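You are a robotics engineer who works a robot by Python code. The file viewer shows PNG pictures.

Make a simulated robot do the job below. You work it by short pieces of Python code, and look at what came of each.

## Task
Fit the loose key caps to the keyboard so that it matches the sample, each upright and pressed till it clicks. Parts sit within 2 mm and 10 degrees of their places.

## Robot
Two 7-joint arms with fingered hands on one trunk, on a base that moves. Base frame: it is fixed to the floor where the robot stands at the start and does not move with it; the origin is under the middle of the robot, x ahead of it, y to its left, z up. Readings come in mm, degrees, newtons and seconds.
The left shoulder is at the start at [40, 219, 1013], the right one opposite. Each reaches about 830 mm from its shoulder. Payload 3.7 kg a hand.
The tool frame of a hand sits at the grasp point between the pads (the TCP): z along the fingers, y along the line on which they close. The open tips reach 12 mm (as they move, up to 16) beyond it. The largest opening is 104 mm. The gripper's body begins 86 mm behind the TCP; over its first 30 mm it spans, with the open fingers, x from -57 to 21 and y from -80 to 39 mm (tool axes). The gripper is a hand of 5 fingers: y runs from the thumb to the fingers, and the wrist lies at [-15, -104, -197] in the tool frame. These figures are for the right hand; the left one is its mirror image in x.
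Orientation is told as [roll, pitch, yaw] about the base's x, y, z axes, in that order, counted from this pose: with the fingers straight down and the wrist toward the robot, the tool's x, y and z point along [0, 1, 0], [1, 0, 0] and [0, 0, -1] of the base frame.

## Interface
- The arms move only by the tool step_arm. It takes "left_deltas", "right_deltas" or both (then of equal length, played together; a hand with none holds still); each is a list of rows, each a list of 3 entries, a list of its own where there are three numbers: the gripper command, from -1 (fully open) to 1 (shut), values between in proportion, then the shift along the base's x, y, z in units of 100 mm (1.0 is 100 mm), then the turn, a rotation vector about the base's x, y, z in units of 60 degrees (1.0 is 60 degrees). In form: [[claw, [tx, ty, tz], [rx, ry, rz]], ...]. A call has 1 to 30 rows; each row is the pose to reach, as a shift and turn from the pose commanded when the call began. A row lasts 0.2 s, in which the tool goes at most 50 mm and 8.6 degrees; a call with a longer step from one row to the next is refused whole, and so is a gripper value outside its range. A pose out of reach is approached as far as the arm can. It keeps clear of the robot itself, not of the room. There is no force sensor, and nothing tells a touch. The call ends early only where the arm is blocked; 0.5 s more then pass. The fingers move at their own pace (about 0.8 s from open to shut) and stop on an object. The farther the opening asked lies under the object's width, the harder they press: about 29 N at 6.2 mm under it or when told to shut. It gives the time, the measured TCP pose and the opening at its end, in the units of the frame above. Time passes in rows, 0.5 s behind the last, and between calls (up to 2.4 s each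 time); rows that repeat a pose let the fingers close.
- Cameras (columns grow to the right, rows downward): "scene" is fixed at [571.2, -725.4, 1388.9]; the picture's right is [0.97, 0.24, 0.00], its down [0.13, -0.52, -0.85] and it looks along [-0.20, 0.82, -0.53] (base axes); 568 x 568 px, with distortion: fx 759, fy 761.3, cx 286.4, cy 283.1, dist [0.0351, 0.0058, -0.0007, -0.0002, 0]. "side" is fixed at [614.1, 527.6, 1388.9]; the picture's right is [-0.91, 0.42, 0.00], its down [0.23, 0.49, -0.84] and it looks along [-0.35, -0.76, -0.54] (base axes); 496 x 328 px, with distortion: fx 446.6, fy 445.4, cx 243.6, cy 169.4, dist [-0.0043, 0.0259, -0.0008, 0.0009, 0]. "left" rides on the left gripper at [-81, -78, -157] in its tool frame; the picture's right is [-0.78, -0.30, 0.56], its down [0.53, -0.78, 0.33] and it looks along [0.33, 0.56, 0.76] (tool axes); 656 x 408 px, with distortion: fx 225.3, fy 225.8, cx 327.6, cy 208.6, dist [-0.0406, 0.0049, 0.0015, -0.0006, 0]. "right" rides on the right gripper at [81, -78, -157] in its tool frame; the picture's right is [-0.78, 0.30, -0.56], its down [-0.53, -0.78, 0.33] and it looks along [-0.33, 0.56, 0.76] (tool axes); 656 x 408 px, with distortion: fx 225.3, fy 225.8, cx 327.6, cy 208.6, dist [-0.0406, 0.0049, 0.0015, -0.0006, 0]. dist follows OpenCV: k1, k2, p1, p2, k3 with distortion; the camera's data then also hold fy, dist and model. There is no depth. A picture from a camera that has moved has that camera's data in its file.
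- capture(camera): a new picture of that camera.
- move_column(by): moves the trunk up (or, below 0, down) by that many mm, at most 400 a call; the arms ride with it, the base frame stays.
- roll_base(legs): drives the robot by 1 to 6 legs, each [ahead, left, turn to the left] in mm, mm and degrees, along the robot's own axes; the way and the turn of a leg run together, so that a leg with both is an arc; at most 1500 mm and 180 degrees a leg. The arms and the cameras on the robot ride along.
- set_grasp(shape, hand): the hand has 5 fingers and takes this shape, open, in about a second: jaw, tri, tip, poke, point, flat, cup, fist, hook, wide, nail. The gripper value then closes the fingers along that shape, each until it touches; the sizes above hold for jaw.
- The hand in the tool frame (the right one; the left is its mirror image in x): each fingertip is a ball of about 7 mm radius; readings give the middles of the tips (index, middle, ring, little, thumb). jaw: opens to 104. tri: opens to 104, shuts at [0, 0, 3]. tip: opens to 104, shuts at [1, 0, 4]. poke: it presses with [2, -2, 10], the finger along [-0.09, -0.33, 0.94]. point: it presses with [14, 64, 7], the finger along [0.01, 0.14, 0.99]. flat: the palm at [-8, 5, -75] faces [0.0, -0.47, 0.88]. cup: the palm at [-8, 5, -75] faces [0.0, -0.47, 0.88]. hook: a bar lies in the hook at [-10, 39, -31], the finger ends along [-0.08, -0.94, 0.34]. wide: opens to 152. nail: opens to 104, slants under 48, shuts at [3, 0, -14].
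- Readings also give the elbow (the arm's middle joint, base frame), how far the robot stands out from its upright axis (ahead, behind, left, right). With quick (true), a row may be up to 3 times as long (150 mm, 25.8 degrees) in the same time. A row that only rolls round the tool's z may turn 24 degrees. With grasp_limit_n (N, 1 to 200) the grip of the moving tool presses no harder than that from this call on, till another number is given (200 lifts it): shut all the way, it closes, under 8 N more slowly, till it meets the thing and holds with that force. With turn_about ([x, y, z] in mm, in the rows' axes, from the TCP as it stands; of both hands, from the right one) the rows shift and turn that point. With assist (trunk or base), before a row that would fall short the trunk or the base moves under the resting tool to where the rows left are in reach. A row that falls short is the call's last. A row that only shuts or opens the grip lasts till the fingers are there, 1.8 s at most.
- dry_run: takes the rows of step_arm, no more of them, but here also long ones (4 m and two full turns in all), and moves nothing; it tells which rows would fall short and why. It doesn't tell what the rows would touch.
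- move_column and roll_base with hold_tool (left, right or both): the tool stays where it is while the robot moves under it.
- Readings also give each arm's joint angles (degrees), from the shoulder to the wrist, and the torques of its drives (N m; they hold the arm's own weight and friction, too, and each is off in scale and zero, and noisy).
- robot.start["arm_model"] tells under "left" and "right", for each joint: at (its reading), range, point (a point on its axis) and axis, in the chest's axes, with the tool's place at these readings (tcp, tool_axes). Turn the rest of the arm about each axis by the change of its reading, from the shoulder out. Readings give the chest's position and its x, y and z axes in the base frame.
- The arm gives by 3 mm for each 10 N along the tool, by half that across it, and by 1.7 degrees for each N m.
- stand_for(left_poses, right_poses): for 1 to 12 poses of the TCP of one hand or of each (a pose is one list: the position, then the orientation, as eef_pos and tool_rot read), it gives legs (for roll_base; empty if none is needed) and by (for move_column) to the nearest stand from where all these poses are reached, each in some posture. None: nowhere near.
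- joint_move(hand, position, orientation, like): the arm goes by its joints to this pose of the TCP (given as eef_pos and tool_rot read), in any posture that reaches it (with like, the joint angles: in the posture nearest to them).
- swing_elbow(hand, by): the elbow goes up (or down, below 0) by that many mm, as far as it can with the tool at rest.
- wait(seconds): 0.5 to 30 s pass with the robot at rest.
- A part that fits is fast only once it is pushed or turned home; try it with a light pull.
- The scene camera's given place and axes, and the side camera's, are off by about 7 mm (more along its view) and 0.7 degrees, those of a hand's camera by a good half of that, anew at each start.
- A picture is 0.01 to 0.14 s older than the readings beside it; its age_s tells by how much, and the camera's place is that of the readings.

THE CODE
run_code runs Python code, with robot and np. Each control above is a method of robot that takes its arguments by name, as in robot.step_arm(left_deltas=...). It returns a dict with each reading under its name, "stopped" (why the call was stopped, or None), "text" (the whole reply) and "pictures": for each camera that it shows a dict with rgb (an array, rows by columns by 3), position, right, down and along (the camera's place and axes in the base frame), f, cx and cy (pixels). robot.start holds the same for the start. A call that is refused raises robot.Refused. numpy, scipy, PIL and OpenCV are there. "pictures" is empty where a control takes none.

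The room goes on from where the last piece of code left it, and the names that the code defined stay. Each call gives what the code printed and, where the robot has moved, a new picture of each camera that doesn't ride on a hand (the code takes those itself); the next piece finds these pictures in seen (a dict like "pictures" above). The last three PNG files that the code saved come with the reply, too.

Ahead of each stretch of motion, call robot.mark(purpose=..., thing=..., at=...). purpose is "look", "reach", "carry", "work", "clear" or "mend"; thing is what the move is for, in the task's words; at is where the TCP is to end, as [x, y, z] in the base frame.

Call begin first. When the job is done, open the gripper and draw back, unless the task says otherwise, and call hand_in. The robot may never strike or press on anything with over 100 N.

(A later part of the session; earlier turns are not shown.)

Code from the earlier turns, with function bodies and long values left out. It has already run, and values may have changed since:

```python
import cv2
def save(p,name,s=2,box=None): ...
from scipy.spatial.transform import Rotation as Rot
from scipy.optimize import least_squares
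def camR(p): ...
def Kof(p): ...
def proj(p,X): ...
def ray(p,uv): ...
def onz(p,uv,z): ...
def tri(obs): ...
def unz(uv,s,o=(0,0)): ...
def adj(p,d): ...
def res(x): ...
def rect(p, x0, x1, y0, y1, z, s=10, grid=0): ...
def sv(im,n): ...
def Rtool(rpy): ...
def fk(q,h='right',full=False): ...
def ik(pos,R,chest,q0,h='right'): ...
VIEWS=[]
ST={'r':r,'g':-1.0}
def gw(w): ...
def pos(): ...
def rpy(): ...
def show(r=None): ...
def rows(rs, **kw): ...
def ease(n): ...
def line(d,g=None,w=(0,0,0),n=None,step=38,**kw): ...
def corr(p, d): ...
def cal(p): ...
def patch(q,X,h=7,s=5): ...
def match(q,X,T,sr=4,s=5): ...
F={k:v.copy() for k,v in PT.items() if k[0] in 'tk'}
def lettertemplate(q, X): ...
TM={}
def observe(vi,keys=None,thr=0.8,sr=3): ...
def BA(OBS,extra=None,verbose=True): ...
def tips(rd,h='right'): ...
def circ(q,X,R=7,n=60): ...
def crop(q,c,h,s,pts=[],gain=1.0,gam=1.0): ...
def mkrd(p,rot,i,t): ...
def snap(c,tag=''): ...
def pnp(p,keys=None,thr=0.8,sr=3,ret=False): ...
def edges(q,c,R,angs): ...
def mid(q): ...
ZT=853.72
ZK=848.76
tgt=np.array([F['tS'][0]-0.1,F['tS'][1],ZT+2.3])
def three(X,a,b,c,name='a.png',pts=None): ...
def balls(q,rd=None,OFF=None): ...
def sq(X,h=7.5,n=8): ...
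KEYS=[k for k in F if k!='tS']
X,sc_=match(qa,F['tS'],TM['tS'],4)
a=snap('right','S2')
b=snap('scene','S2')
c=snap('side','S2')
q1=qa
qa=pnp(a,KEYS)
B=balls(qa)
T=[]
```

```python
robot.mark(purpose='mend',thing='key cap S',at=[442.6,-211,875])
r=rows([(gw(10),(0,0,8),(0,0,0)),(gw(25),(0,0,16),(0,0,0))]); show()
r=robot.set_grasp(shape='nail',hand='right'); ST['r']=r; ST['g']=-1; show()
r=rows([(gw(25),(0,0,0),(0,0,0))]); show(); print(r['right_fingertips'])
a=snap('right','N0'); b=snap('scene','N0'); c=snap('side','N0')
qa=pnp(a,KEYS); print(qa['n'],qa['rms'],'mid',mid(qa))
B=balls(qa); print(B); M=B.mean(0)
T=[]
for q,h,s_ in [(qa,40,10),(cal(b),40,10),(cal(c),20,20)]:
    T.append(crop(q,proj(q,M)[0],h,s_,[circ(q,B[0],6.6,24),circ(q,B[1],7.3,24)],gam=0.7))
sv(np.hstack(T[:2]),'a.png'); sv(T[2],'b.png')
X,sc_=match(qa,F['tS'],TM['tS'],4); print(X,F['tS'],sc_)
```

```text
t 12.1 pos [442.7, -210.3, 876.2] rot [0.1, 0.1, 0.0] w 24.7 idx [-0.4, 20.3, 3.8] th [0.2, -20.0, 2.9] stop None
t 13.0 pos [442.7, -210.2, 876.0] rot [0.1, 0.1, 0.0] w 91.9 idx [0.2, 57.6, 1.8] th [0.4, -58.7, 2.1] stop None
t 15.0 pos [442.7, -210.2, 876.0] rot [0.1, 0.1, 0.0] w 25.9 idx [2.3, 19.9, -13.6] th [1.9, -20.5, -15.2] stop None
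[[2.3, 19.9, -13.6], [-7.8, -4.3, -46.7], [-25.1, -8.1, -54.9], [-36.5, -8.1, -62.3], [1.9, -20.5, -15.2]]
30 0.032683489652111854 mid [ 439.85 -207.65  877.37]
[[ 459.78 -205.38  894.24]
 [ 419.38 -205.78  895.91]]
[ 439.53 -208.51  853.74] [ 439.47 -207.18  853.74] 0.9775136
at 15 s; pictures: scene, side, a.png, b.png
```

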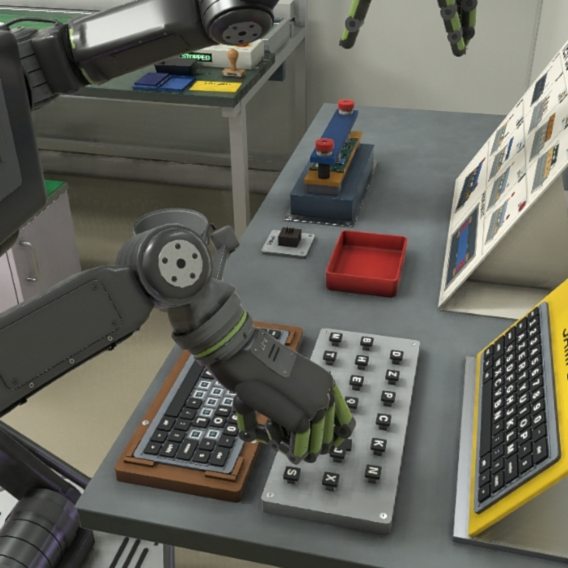

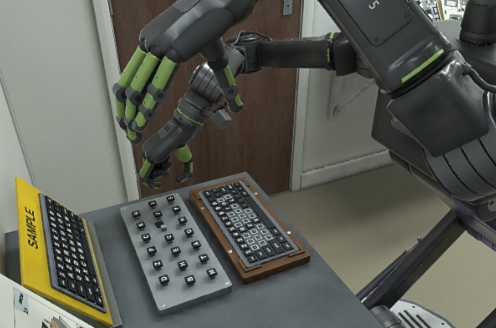

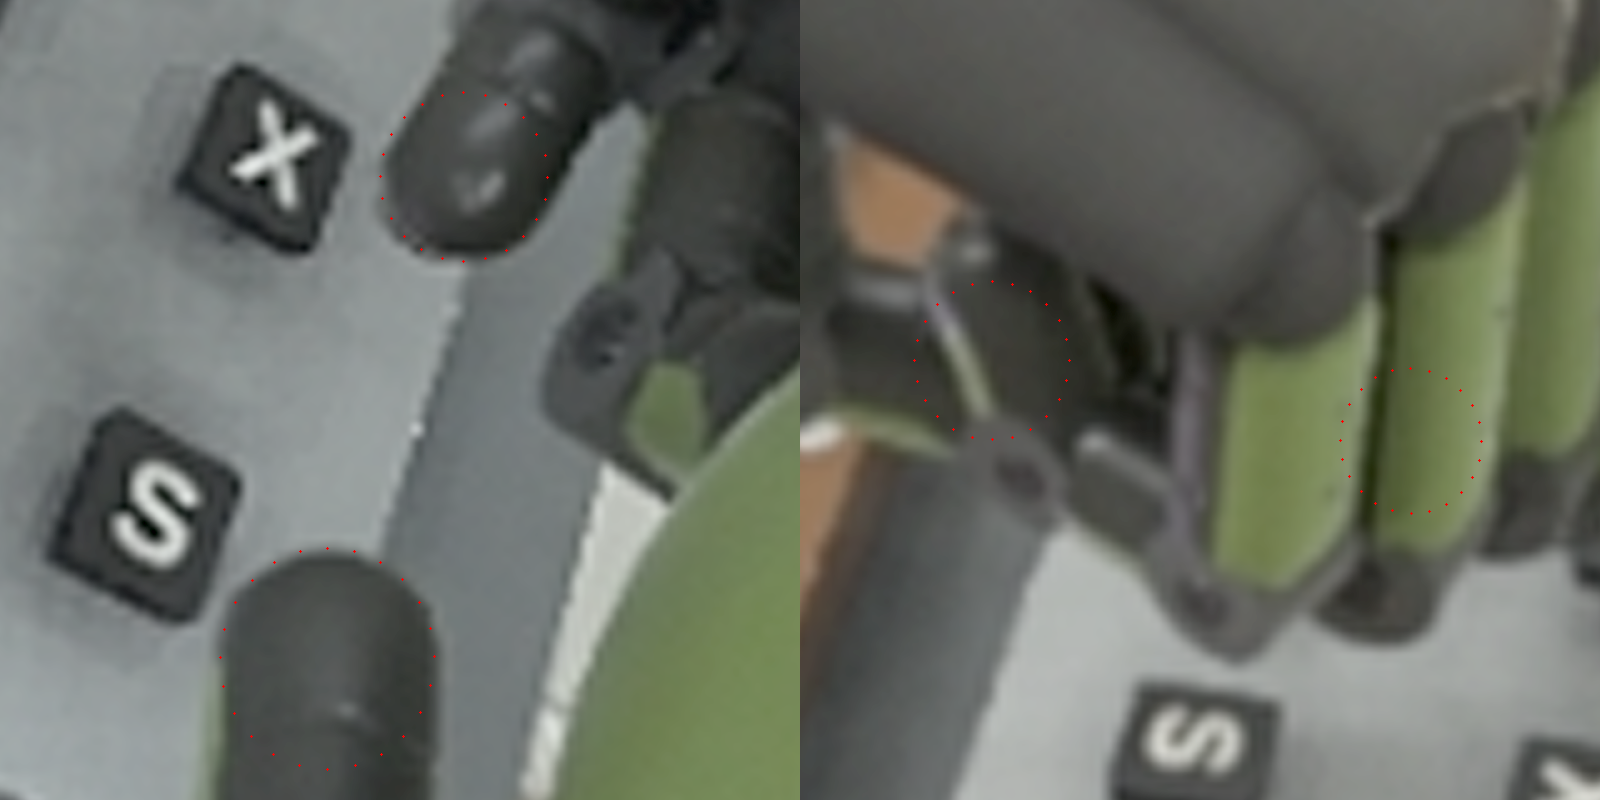

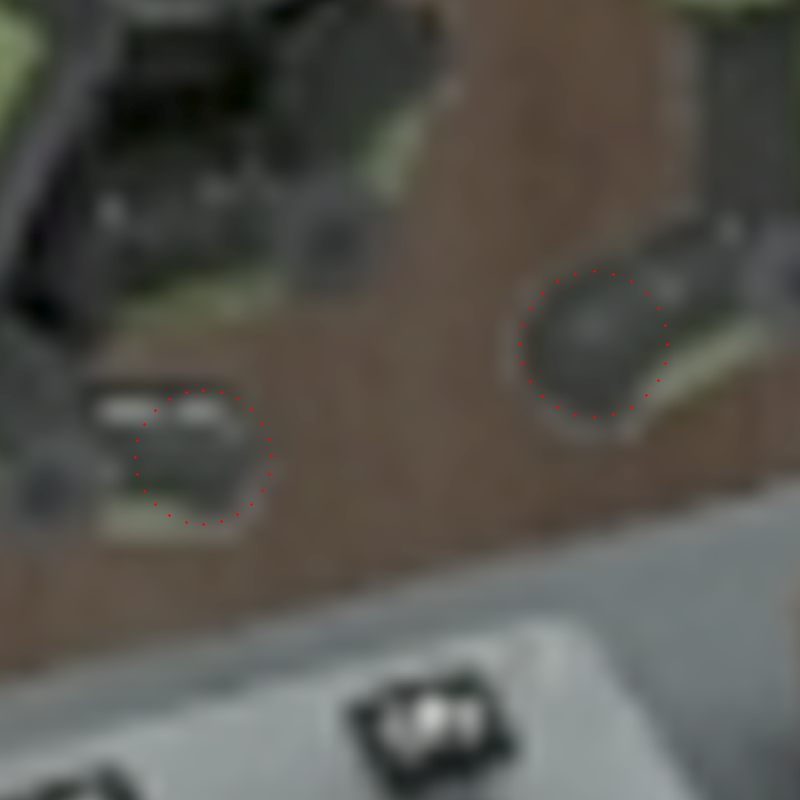

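```python
sv(crop(VIEWS[0],(385,290),36,16,gam=0.6),'a.png')
sv(np.hstack([crop(VIEWS[0],(225,262),24,14,gam=0.6),crop(VIEWS[6],(297,330),24,14,gam=0.6)]),'b.png')
sv(np.hstack([crop(VIEWS[9],(135,122),24,14,gam=0.6),crop(VIEWS[9],(236,100),24,14,gam=0.6)]),'c.png')
```

```text
at 15 s; pictures: a.png, b.png, c.png
```

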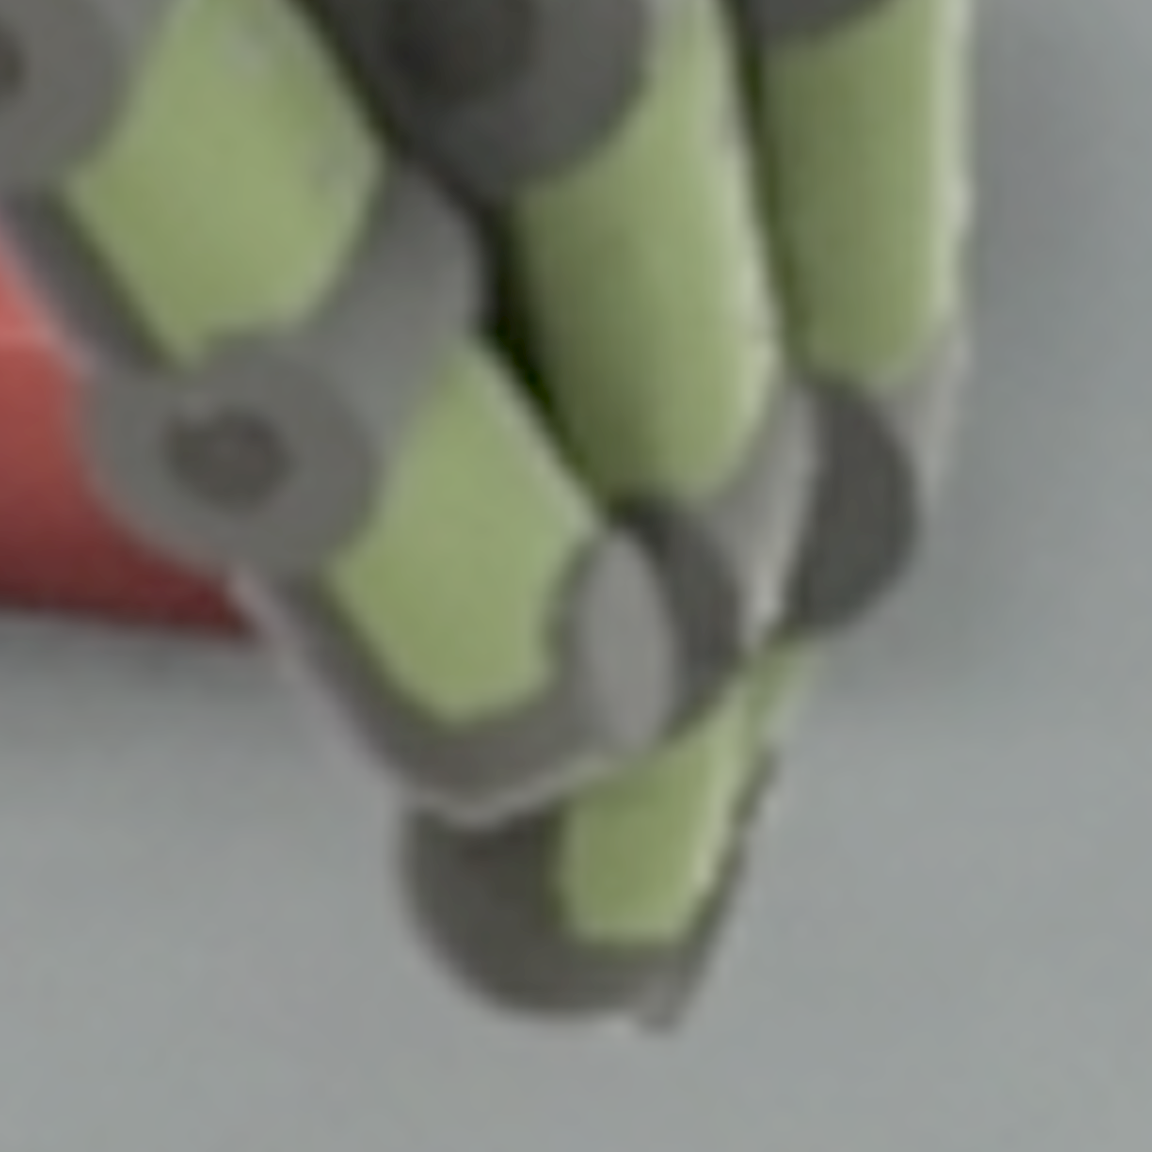

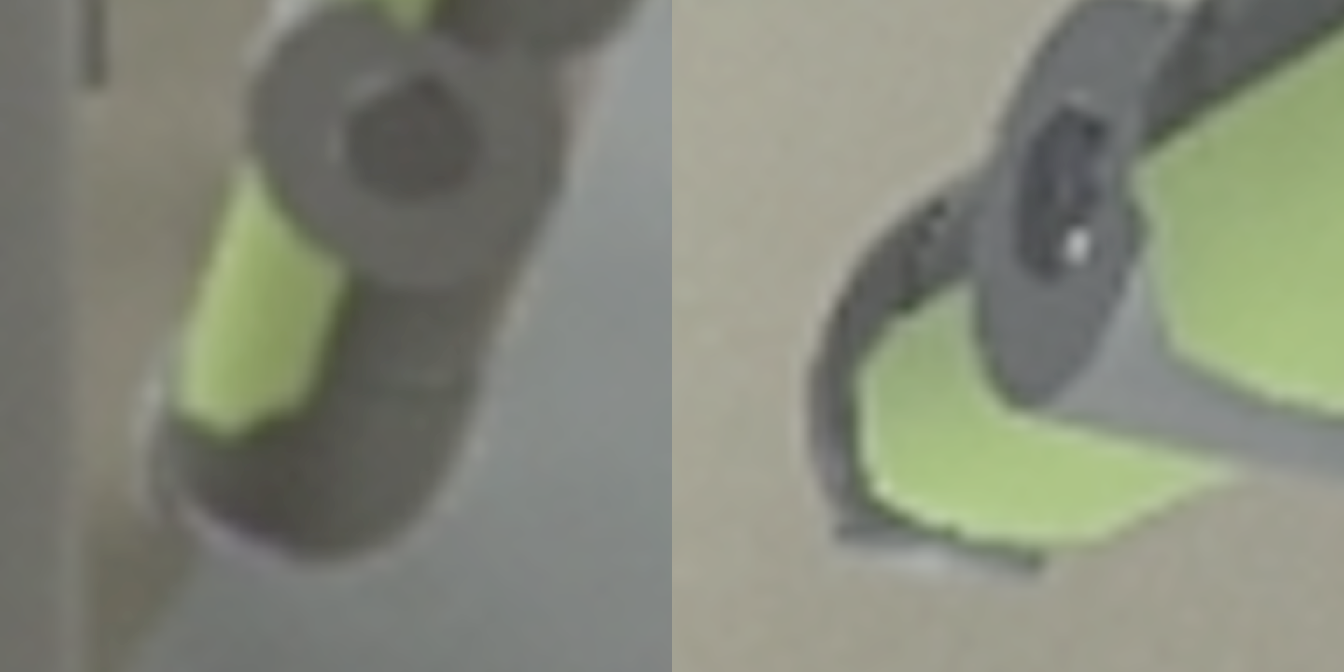

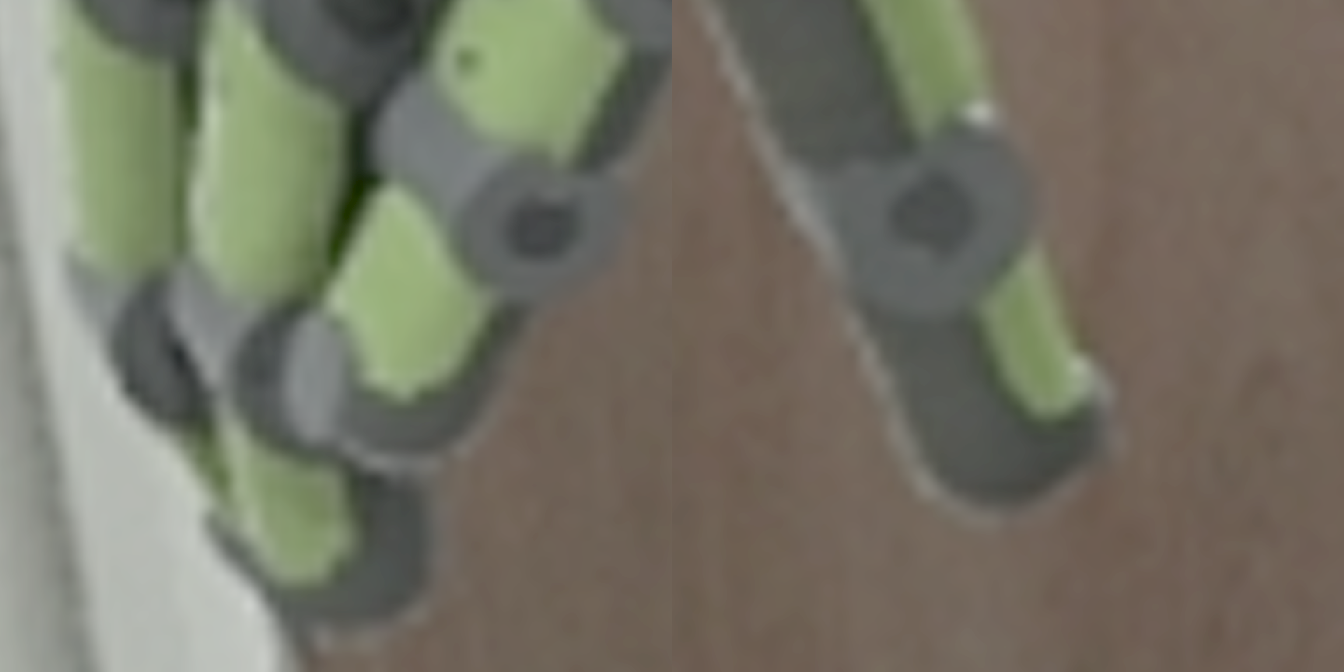

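```python
def tipfit(q,X0,R,angs):
    c=proj(q,X0)[0]; L=np.linalg.norm(X0-q['position']); e=edges(q,c,R*225.3/L,angs); return e
qd=cal(c); cc=proj(qd,M)[0]
ei=tipfit(qa,B[0],6.7,range(45,200,15)); et=tipfit(qa,B[1],7.9,range(200,340,15))
di=np.array([(245,410),(272,460),(258,505),(200,385)])/20-20+cc; dt=np.array([(545,275),(512,340),(530,400),(590,432)])/20-20+cc
for nm,ob,X0,R_ in [('i',[(qa,ei),(qd,di)],B[0],6.7),('t',[(qa,et),(qd,dt)],B[1],7.9)]:
    def f(x): return np.r_[np.concatenate([np.linalg.norm(np.cross(ray(qq,e),x[:3]-qq['position']),axis=1)-x[3] for qq,e in ob])]
    s=least_squares(f,np.r_[X0,7]); print(nm,s.x,s.x[:3]-X0,np.abs(s.fun).max(), s.x[:3]-mid(qa))
```

```text
i [ 459.83 -205.68  893.87    6.72] [ 0.06 -0.3  -0.37] 0.6091584365198583 [19.99  1.97 16.5 ]
t [ 418.46 -207.22  894.52    8.65] [-0.92 -1.44 -1.38] 0.347623734200214 [-21.38   0.43  17.15]
at 15 s; pictures: none, as the robot has not moved
```

```python
NO=np.array([0.,1.6,16.5])
def nail(q): return mid(q)+NO
F['tS']=X.copy()
tgt=np.array([439.4,-208.5,ZT+4.0])
line(tgt-nail(qa),g=gw(21),n=4); show()
a=snap('right','N1'); b=snap('scene','N1'); c=snap('side','N1')
qa=pnp(a,KEYS); print(qa['n'],qa['rms'],'nail',nail(qa),nail(qa)-tgt)
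def look(qa,c,M,name='a.png',extra=lambda q:[],b=None):
    T=[]
    for q,h,s_ in [(qa,32,12),(cal(c),16,24)]+([(cal(b),32,12)] if b else []):
        T.append(crop(q,proj(q,M)[0],h,s_,extra(q),gam=0.7))
    im=np.hstack(T)
    if b: im=cv2.resize(im,None,fx=0.67,fy=0.67,interpolation=cv2.INTER_AREA)
    sv(im,name)
look(qa,c,tgt,extra=lambda q:[proj(q,sq(F['tS']))])
print(match(qa,F['tS'],TM['tS'],4),match(qa,F['tX'],TM['tX'],4),F['tX'])
```

```text
t 16.2 pos [442.3, -212.9, 838.5] rot [0.1, 0.1, 0.0] w 20.5 idx [3.0, 17.6, -13.9] th [3.5, -18.2, -14.5] stop None
21 0.04530524209266547 nail [ 439.42 -208.01  857.18] [ 0.02  0.49 -0.54]
(array([ 439.52, -208.43,  853.74]), np.float32(0.9736871)) (None, 0) [ 477.43 -207.11  853.69]
at 16 s; pictures: scene, side, a.png
```

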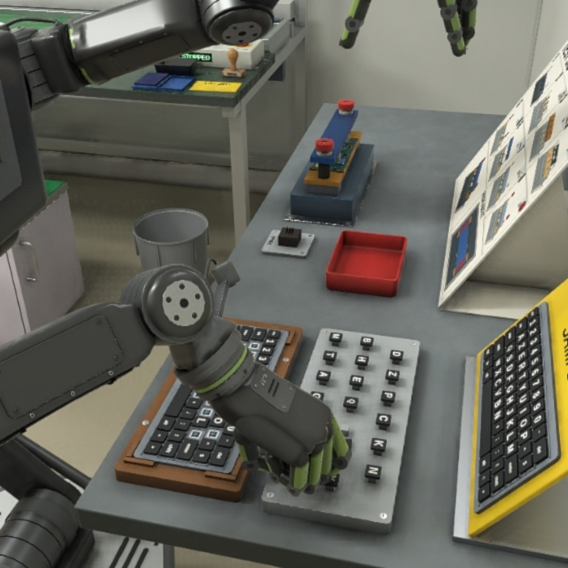

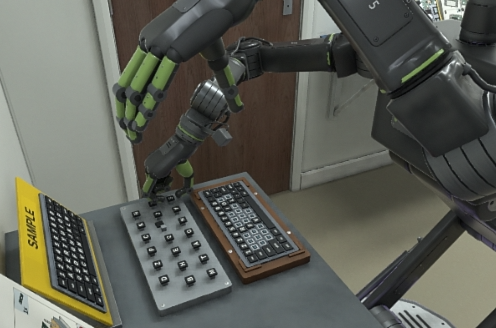

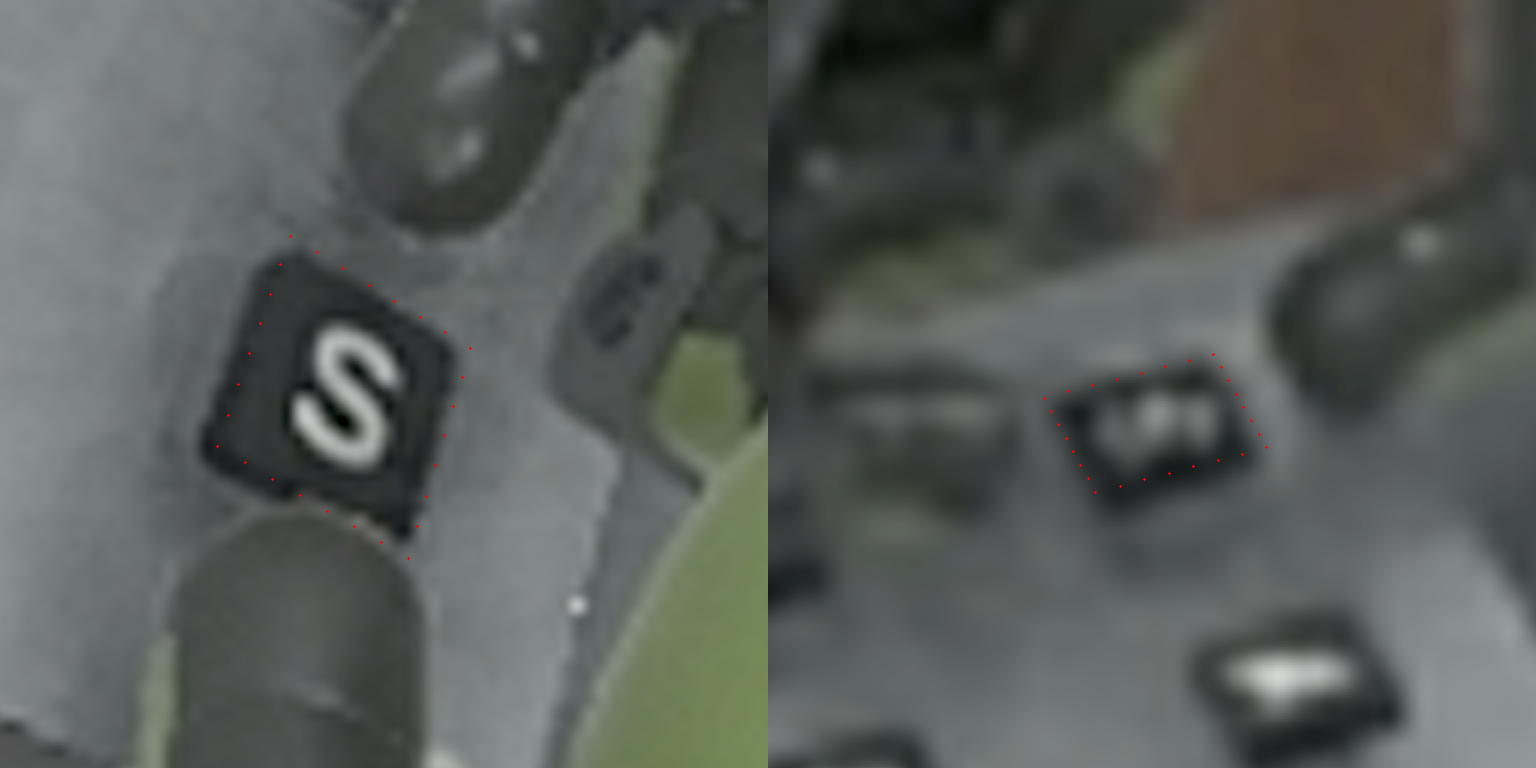

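```python
r=rows([(1,(0,0,0),(0,0,0))],grasp_limit_n=5); show()
a=snap('right','N2'); b=snap('scene','N2'); c=snap('side','N2')
q0=qa; qa=pnp(a,KEYS); print(qa['n'],qa['rms'],'nail',nail(qa),nail(qa)-tgt)
look(qa,c,tgt,extra=lambda q:[proj(q,sq(F['tS']))])
print(match(qa,F['tS'],TM['tS'],4))
```

```text
t 18.2 pos [442.1, -212.7, 839.0] rot [0.1, 0.1, 0.0] w 9.5 idx [3.7, 10.7, -12.9] th [2.6, -13.9, -14.2] stop None
22 0.04631595337429889 nail [ 439.23 -207.78  857.64] [-0.17  0.72 -0.08]
(array([ 437.98, -207.89,  853.74]), np.float32(0.7921173))
at 18 s; pictures: scene, side, a.png
```

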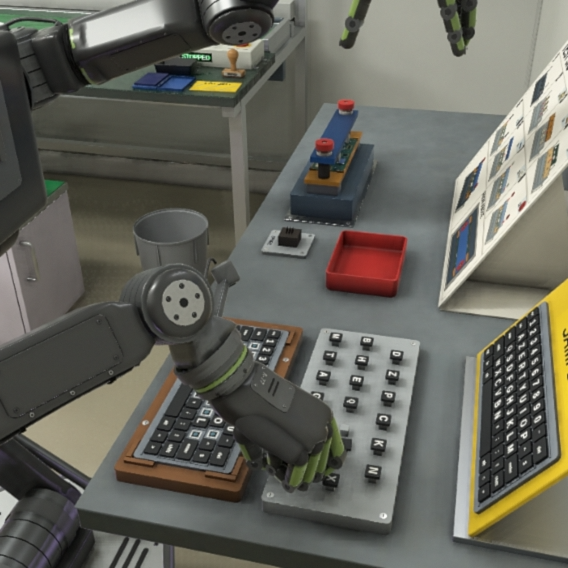

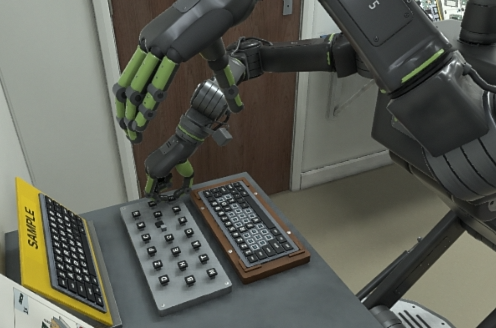

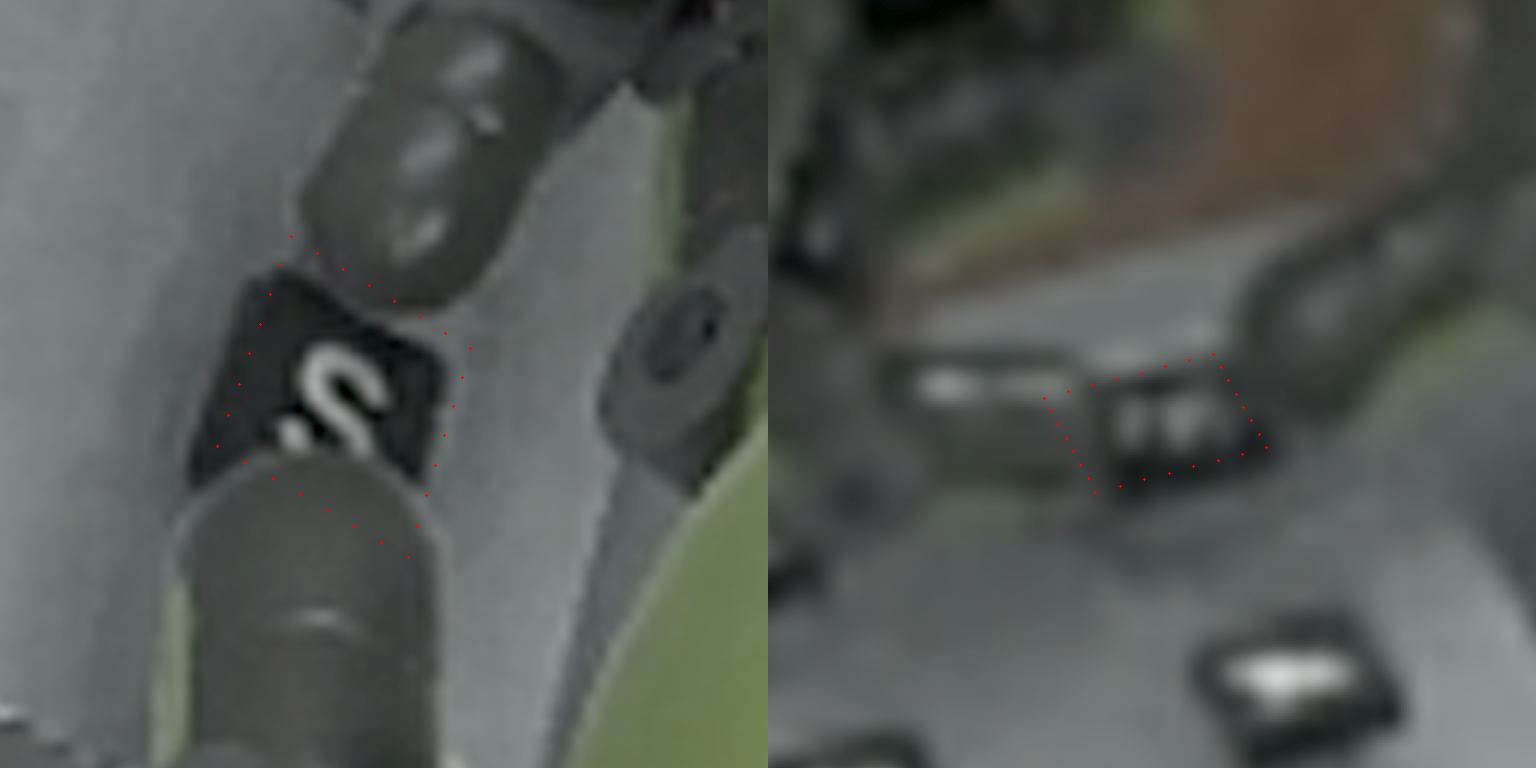

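```python
robot.mark(purpose='carry',thing='key cap S',at=[330,-38,840])
r=rows([(1,(0,0,3),(0,0,0)),(1,(0,0,6),(0,0,0))]); show()
a=snap('right','N3'); b=snap('scene','N3'); c=snap('side','N3')
q1=qa; qa=pnp(a,KEYS); print(qa['n'],qa['rms'],'nail',nail(qa),nail(qa)-tgt)
look(qa,c,tgt,extra=lambda q:[proj(q,sq(F['tS']))])
sv(np.hstack([crop(q,(325,258),24,16,gam=0.7) for q in (q1,qa)]),'b.png')
```

```text
t 19.2 pos [440.2, -212.7, 844.6] rot [0.1, 0.1, 0.0] w 9.5 idx [3.7, 10.7, -12.9] th [2.6, -13.9, -14.2] stop None
22 0.044205142721822514 nail [ 438.96 -208.    862.38] [-0.44  0.5   4.66]
at 19 s; pictures: scene, side, a.png, b.png
```

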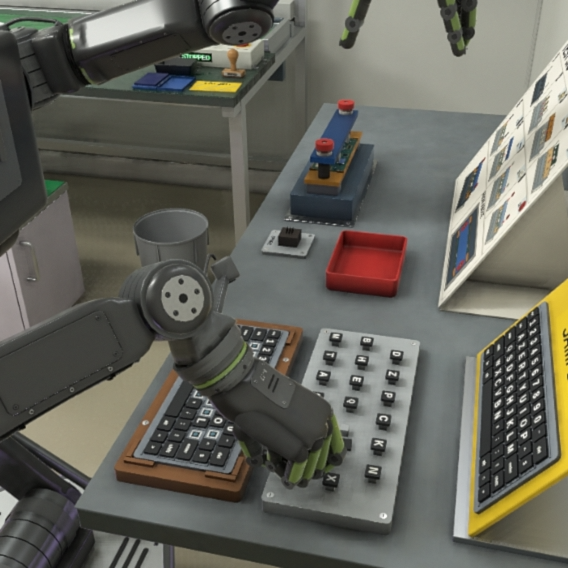

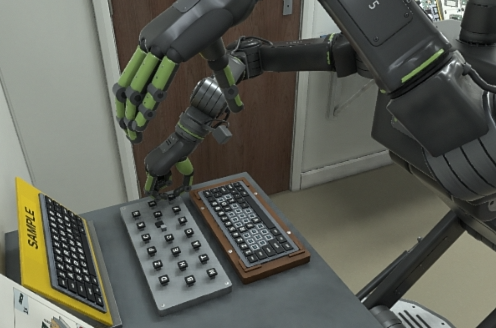

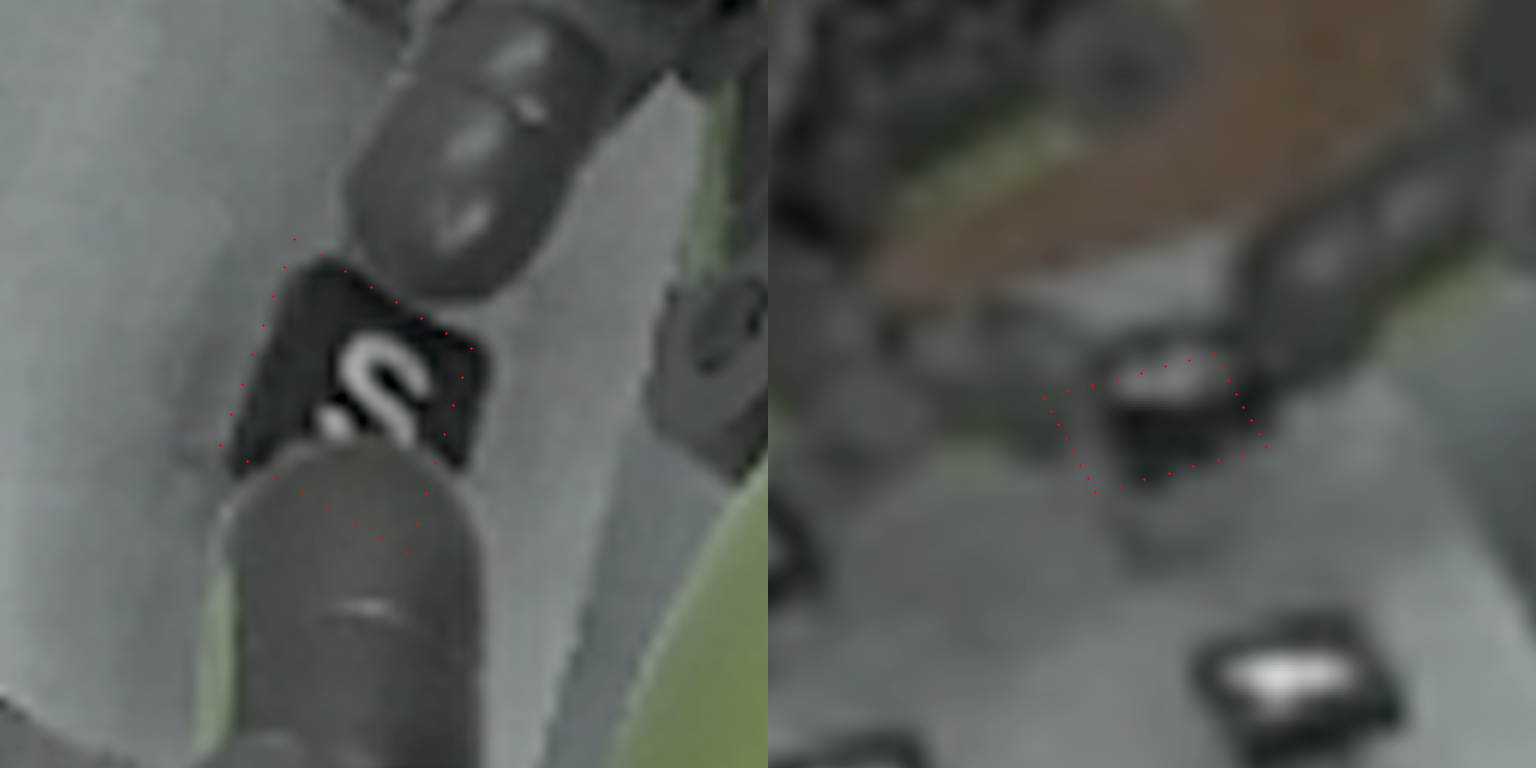

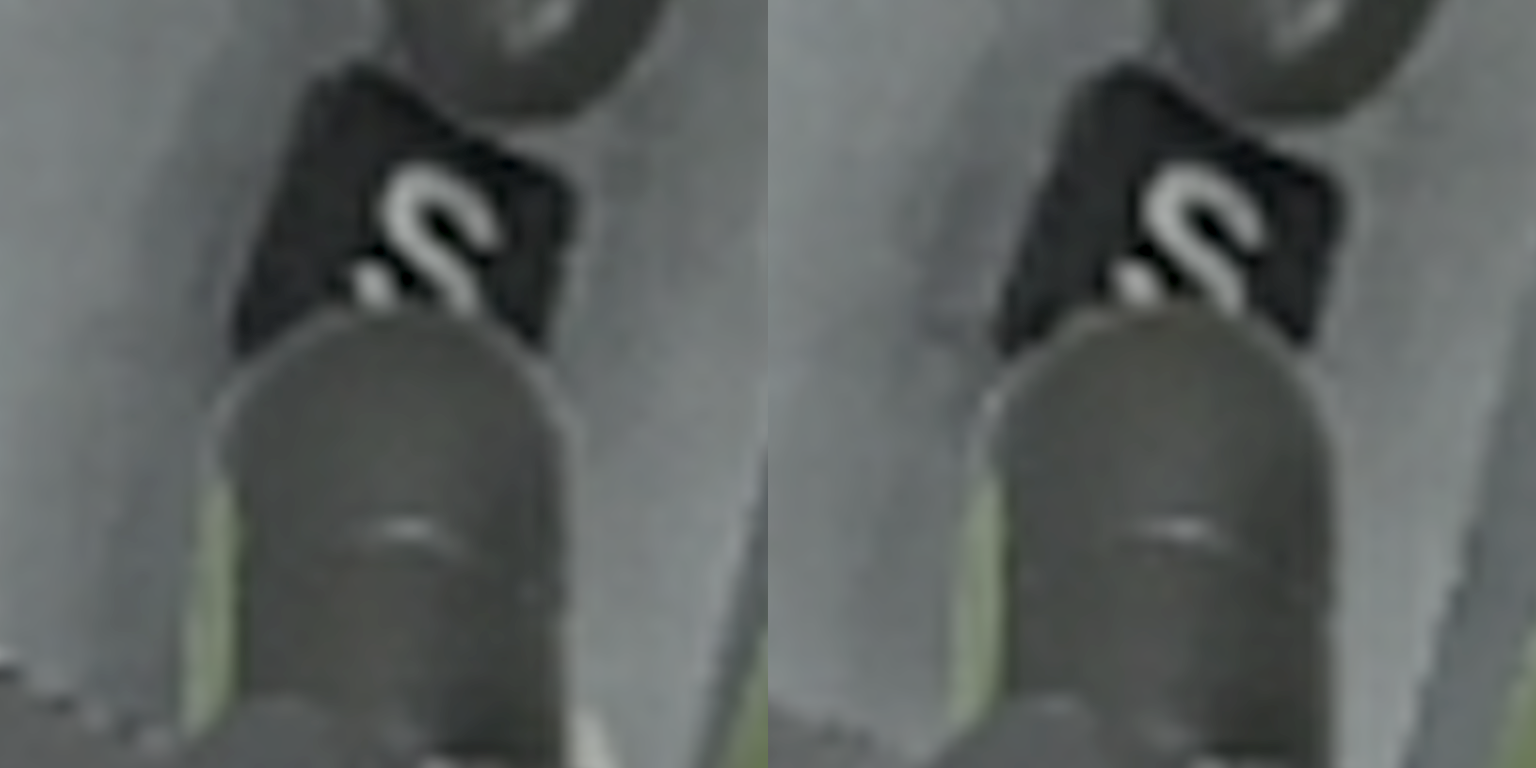

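```python
def gray(q):
    if q.get('gray') is None: q['gray']=cv2.cvtColor(np.ascontiguousarray(q['rgb']),cv2.COLOR_RGB2GRAY).astype(np.float32)
    return q['gray']
def rsq(h,r,n=4):
    o=[]
    for k,(sx,sy) in enumerate([(1,1),(-1,1),(-1,-1),(1,-1)]):
        for a in np.linspace(0,np.pi/2,n)+k*np.pi/2: o.append((sx*(h-r)+r*np.cos(a),sy*(h-r)+r*np.sin(a)))
    return np.array(o)
CW,CT=7.4,2.9
def capmodel():
    top=rsq(CW-0.35,1.1); bot=rsq(CW,1.3)
    return np.c_[top,np.zeros(len(top))],np.r_[np.c_[bot,np.full(len(bot),-0.5)],np.c_[bot,np.full(len(bot),-CT)]]
def letteralpha(k):
    t=TM[k]; lo=np.percentile(t,25); hi=np.percentile(t,96); return np.clip((t-lo)/(hi-lo),0,1).astype(np.float32)
def render(q,pose,k,c,h,ss=6):
    R=Rot.from_rotvec(np.radians(pose[3:])).as_matrix(); top,bot=capmodel()
    def pp(X): return (proj(q,X@R.T+pose[:3])-(np.array(c)-h)+0.5)*ss-0.5
    n=(2*h+1)*ss; sil=np.zeros((n,n),np.uint8); tp=sil.copy()
    cv2.fillConvexPoly(sil,cv2.convexHull(np.round(pp(np.r_[top,bot])*16).astype(np.int32)),255,cv2.LINE_AA,4)
    cv2.fillConvexPoly(tp,np.round(pp(top)*16).astype(np.int32),255,cv2.LINE_AA,4)
    if k:
        al=letteralpha(k); m=al.shape[0]-1; e=m/10
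        H=cv2.getPerspectiveTransform(np.float32([[0,0],[m,0],[m,m],[0,m]]),np.float32(pp(np.array([[e,e,0],[e,-e,0],[-e,-e,0],[-e,e,0]]))))
        le=cv2.warpPerspective(al,H,(n,n))
    else: le=np.zeros((n,n),np.float32)
    d=lambda a:cv2.resize(a.astype(np.float32),(2*h+1,2*h+1),interpolation=cv2.INTER_AREA)
    return d(sil)/255,d(tp)/255,d(le)
def ballmask(q,c,h,caps):
    # caps: list of (A,B,R) capsules that hide the cap
    m=np.zeros((2*h+1,2*h+1),np.uint8)
    for A,B_,R_ in caps:
        pts=np.r_[circ(q,A,R_,24),circ(q,B_,R_,24)]-(np.array(c)-h)
        cv2.fillConvexPoly(m,cv2.convexHull(np.round(pts).astype(np.int32)),1)
    return m==0
def fingers(q,w=12.3,xo=-1.4,pad=1.0):
    n=nail(q)+[xo,0,0]
    return [(n+[w,0.4,0],n+[w+20,0,6],6.7+pad),(n+[-w,-0.3,1],n+[-w-22,0,7],8+pad)]
def fitcap(views,k,p0,prior=(3,3,3,15,15,15),dbg=None):
    data=[]
    for q,h,caps,wt in views:
        c=np.round(proj(q,p0[:3])[0]).astype(int); g=gray(q)[c[1]-h:c[1]+h+1,c[0]-h:c[0]+h+1]; data.append((q,c,h,g,ballmask(q,c,h,caps),wt))
    def model(x,q,c,h,g,m):
        sil,tp,le=render(q,x,k,c,h); yy,xx=np.mgrid[-h:h+1,-h:h+1]/h; bg=1-sil
        A=np.stack([sil,tp,le,bg,bg*xx,bg*yy,bg*xx*xx,bg*yy*yy,bg*xx*yy],-1)
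        if q['cam']!='right': A=cv2.GaussianBlur(A.astype(np.float32),(0,0),0.6)
        co=np.linalg.lstsq(A[m],g[m],rcond=None)[0]; return A@co
    def f(x): return np.concatenate([((model(x+p0,q,c,h,g,m)-g)[m])/8*wt for q,c,h,g,m,wt in data]+[x/np.array(prior)])
    def jac(x):
        return np.array([(f(x+e)-f(x-e))/(2*np.abs(e).sum()) for e in np.diag([.15,.15,.15,1,1,1])]).T
    s=least_squares(f,np.zeros(6),jac=jac,loss='soft_l1',f_scale=1.5,max_nfev=25,x_scale=[1,1,1,6,6,6]); x=s.x+p0
    if dbg:
        T=[]
        for q,c,h,g,m,wt in data:
            md=model(x,q,c,h,g,m); T.append(cv2.resize(np.clip(np.hstack([g,md*m,128+2*(g-md)*m]),0,255).astype(np.uint8),(1200,400),interpolation=cv2.INTER_CUBIC))
        sv(np.vstack(T),dbg)
    return x,np.sqrt(np.mean(s.fun**2))
cN1=[v for v in VIEWS if v['tag']=='N1' and v['cam']=='side'][0]
print(fitcap([(q0,16,fingers(q0,17.8,-0.2),1),(cal(cN1),7,fingers(q0,17.8,-0.2,0),0.7)],'tS',np.r_[F['tS'],0,0,0],dbg='a.png'))
print(fitcap([(qa,16,fingers(qa),1),(cal(c),7,fingers(qa,pad=0),0.7)],'tS',np.r_[F['tS']+[-1.7,0.5,5],10,0,0],dbg='b.png'),nail(qa))
print(fitcap([(qa,16,fingers(qa),1)],'tS',np.r_[F['tS']+[-1.7,0.5,5],10,0,0],prior=(3,3,.5,15,15,15)),nail(qa))
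```

```text
(array([ 439.76, -208.72,  853.27,    0.65,    0.86,    1.23]), np.float64(0.8868179830344933))
(array([ 437.8 , -208.33,  858.04,   -0.5 ,   -1.65,    1.79]), np.float64(0.7949224487824171)) [ 438.96 -208.    862.38]
(array([ 437.64, -208.18,  858.34,   -0.36,   -1.55,    1.77]), np.float64(0.8019034220757423)) [ 438.96 -208.    862.38]
at 19 s; pictures: a.png, b.png
```

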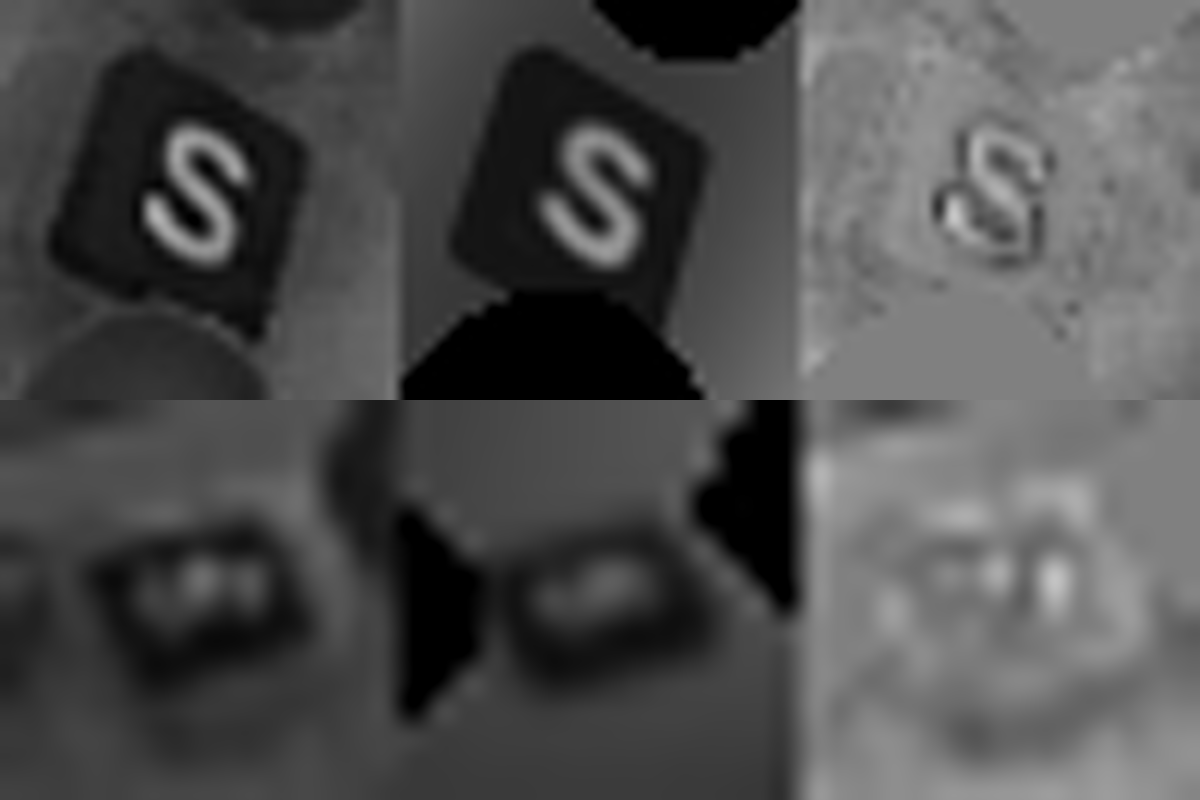

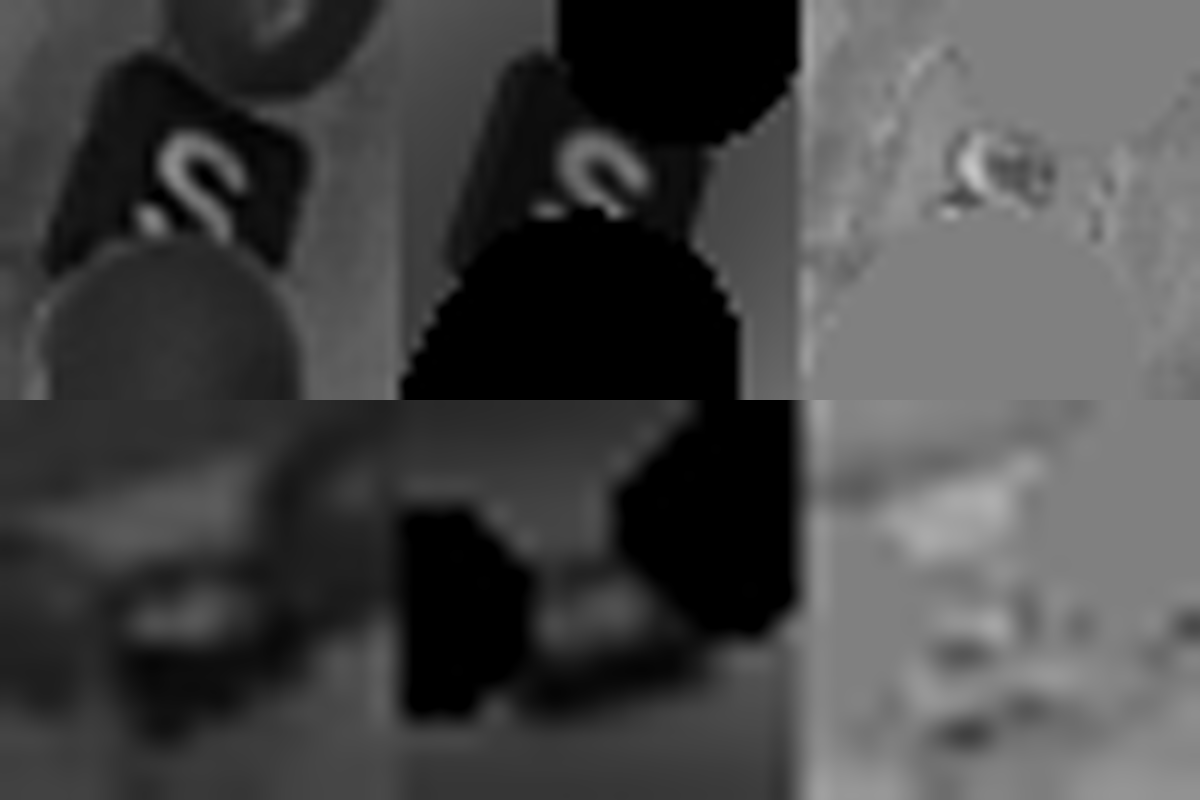

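```python
LOG=[]; CMD=np.zeros(3)
_rows=rows
def rows(rs,**kw):
    global CMD
    r=_rows(rs,**kw); CMD=CMD+np.array(rs[-1][1]); return r
def arc(d,up,g,w=(0,0,0),rise=0.55,step=42):
    # rows of a flowing path: rise by 'up', cross, sink to d
    d=np.array(d,float); w=np.array(w,float); L=np.linalg.norm(d[:2]); n=int(max(2,np.ceil(L/step*1.25)))
    out=[(g,np.array([0,0,up*rise]),np.zeros(3))]
    for i,s_ in enumerate(ease(n)):
        z=up if i<n-1 else (up+d[2])/2+max(0,(up-d[2])*0.1)
        out.append((g,np.r_[d[:2]*s_,z],w*s_))
    out.append((g,d,w)); return out
HC=np.array([-1.3,-0.2,-4.1])
ZR=ZK+7.7+1.0
F.pop('tS_',None); TAKEN={'tS'}
def keys(): return [k for k in F if k not in TAKEN]
tg=np.r_[F['kS'][:2]-HC[:2],ZR+4]
LOG.append((CMD.copy(),nail(qa),'lift'))
rows(arc(tg-nail(qa),14,1)); show()
a=snap('right','S_over'); b=snap('scene','S_over'); c=snap('side','S_over')
qa=pnp(a,keys()); print(qa['n'],qa['rms'],'nail',nail(qa),nail(qa)-tg); LOG.append((CMD.copy(),nail(qa),'over'))
x,e=fitcap([(qa,16,fingers(qa),1)],'tS',np.r_[nail(qa)+HC,0,0,0],prior=(3,3,.3,3,3,10),dbg='b.png'); print(x,x[:3]-nail(qa),e)
look(qa,c,x[:3],extra=lambda q:[proj(q,sq(nail(qa)+HC))])
save(a,'c.png')
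```

```text
t 21.5 pos [331.6, -37.5, 842.2] rot [0.0, 0.1, 0.0] w 9.5 idx [3.7, 10.7, -12.9] th [2.6, -13.9, -14.2] stop None
17 0.05616407886521966 nail [328.59 -33.92 861.81] [ 0.02 -1.08  0.35]
[327.26 -33.84 857.79  -0.5   -1.22   1.49] [-1.34  0.08 -4.02] 2.1770737876637885
at 21 s; pictures: scene, side, b.png, a.png, c.png
```

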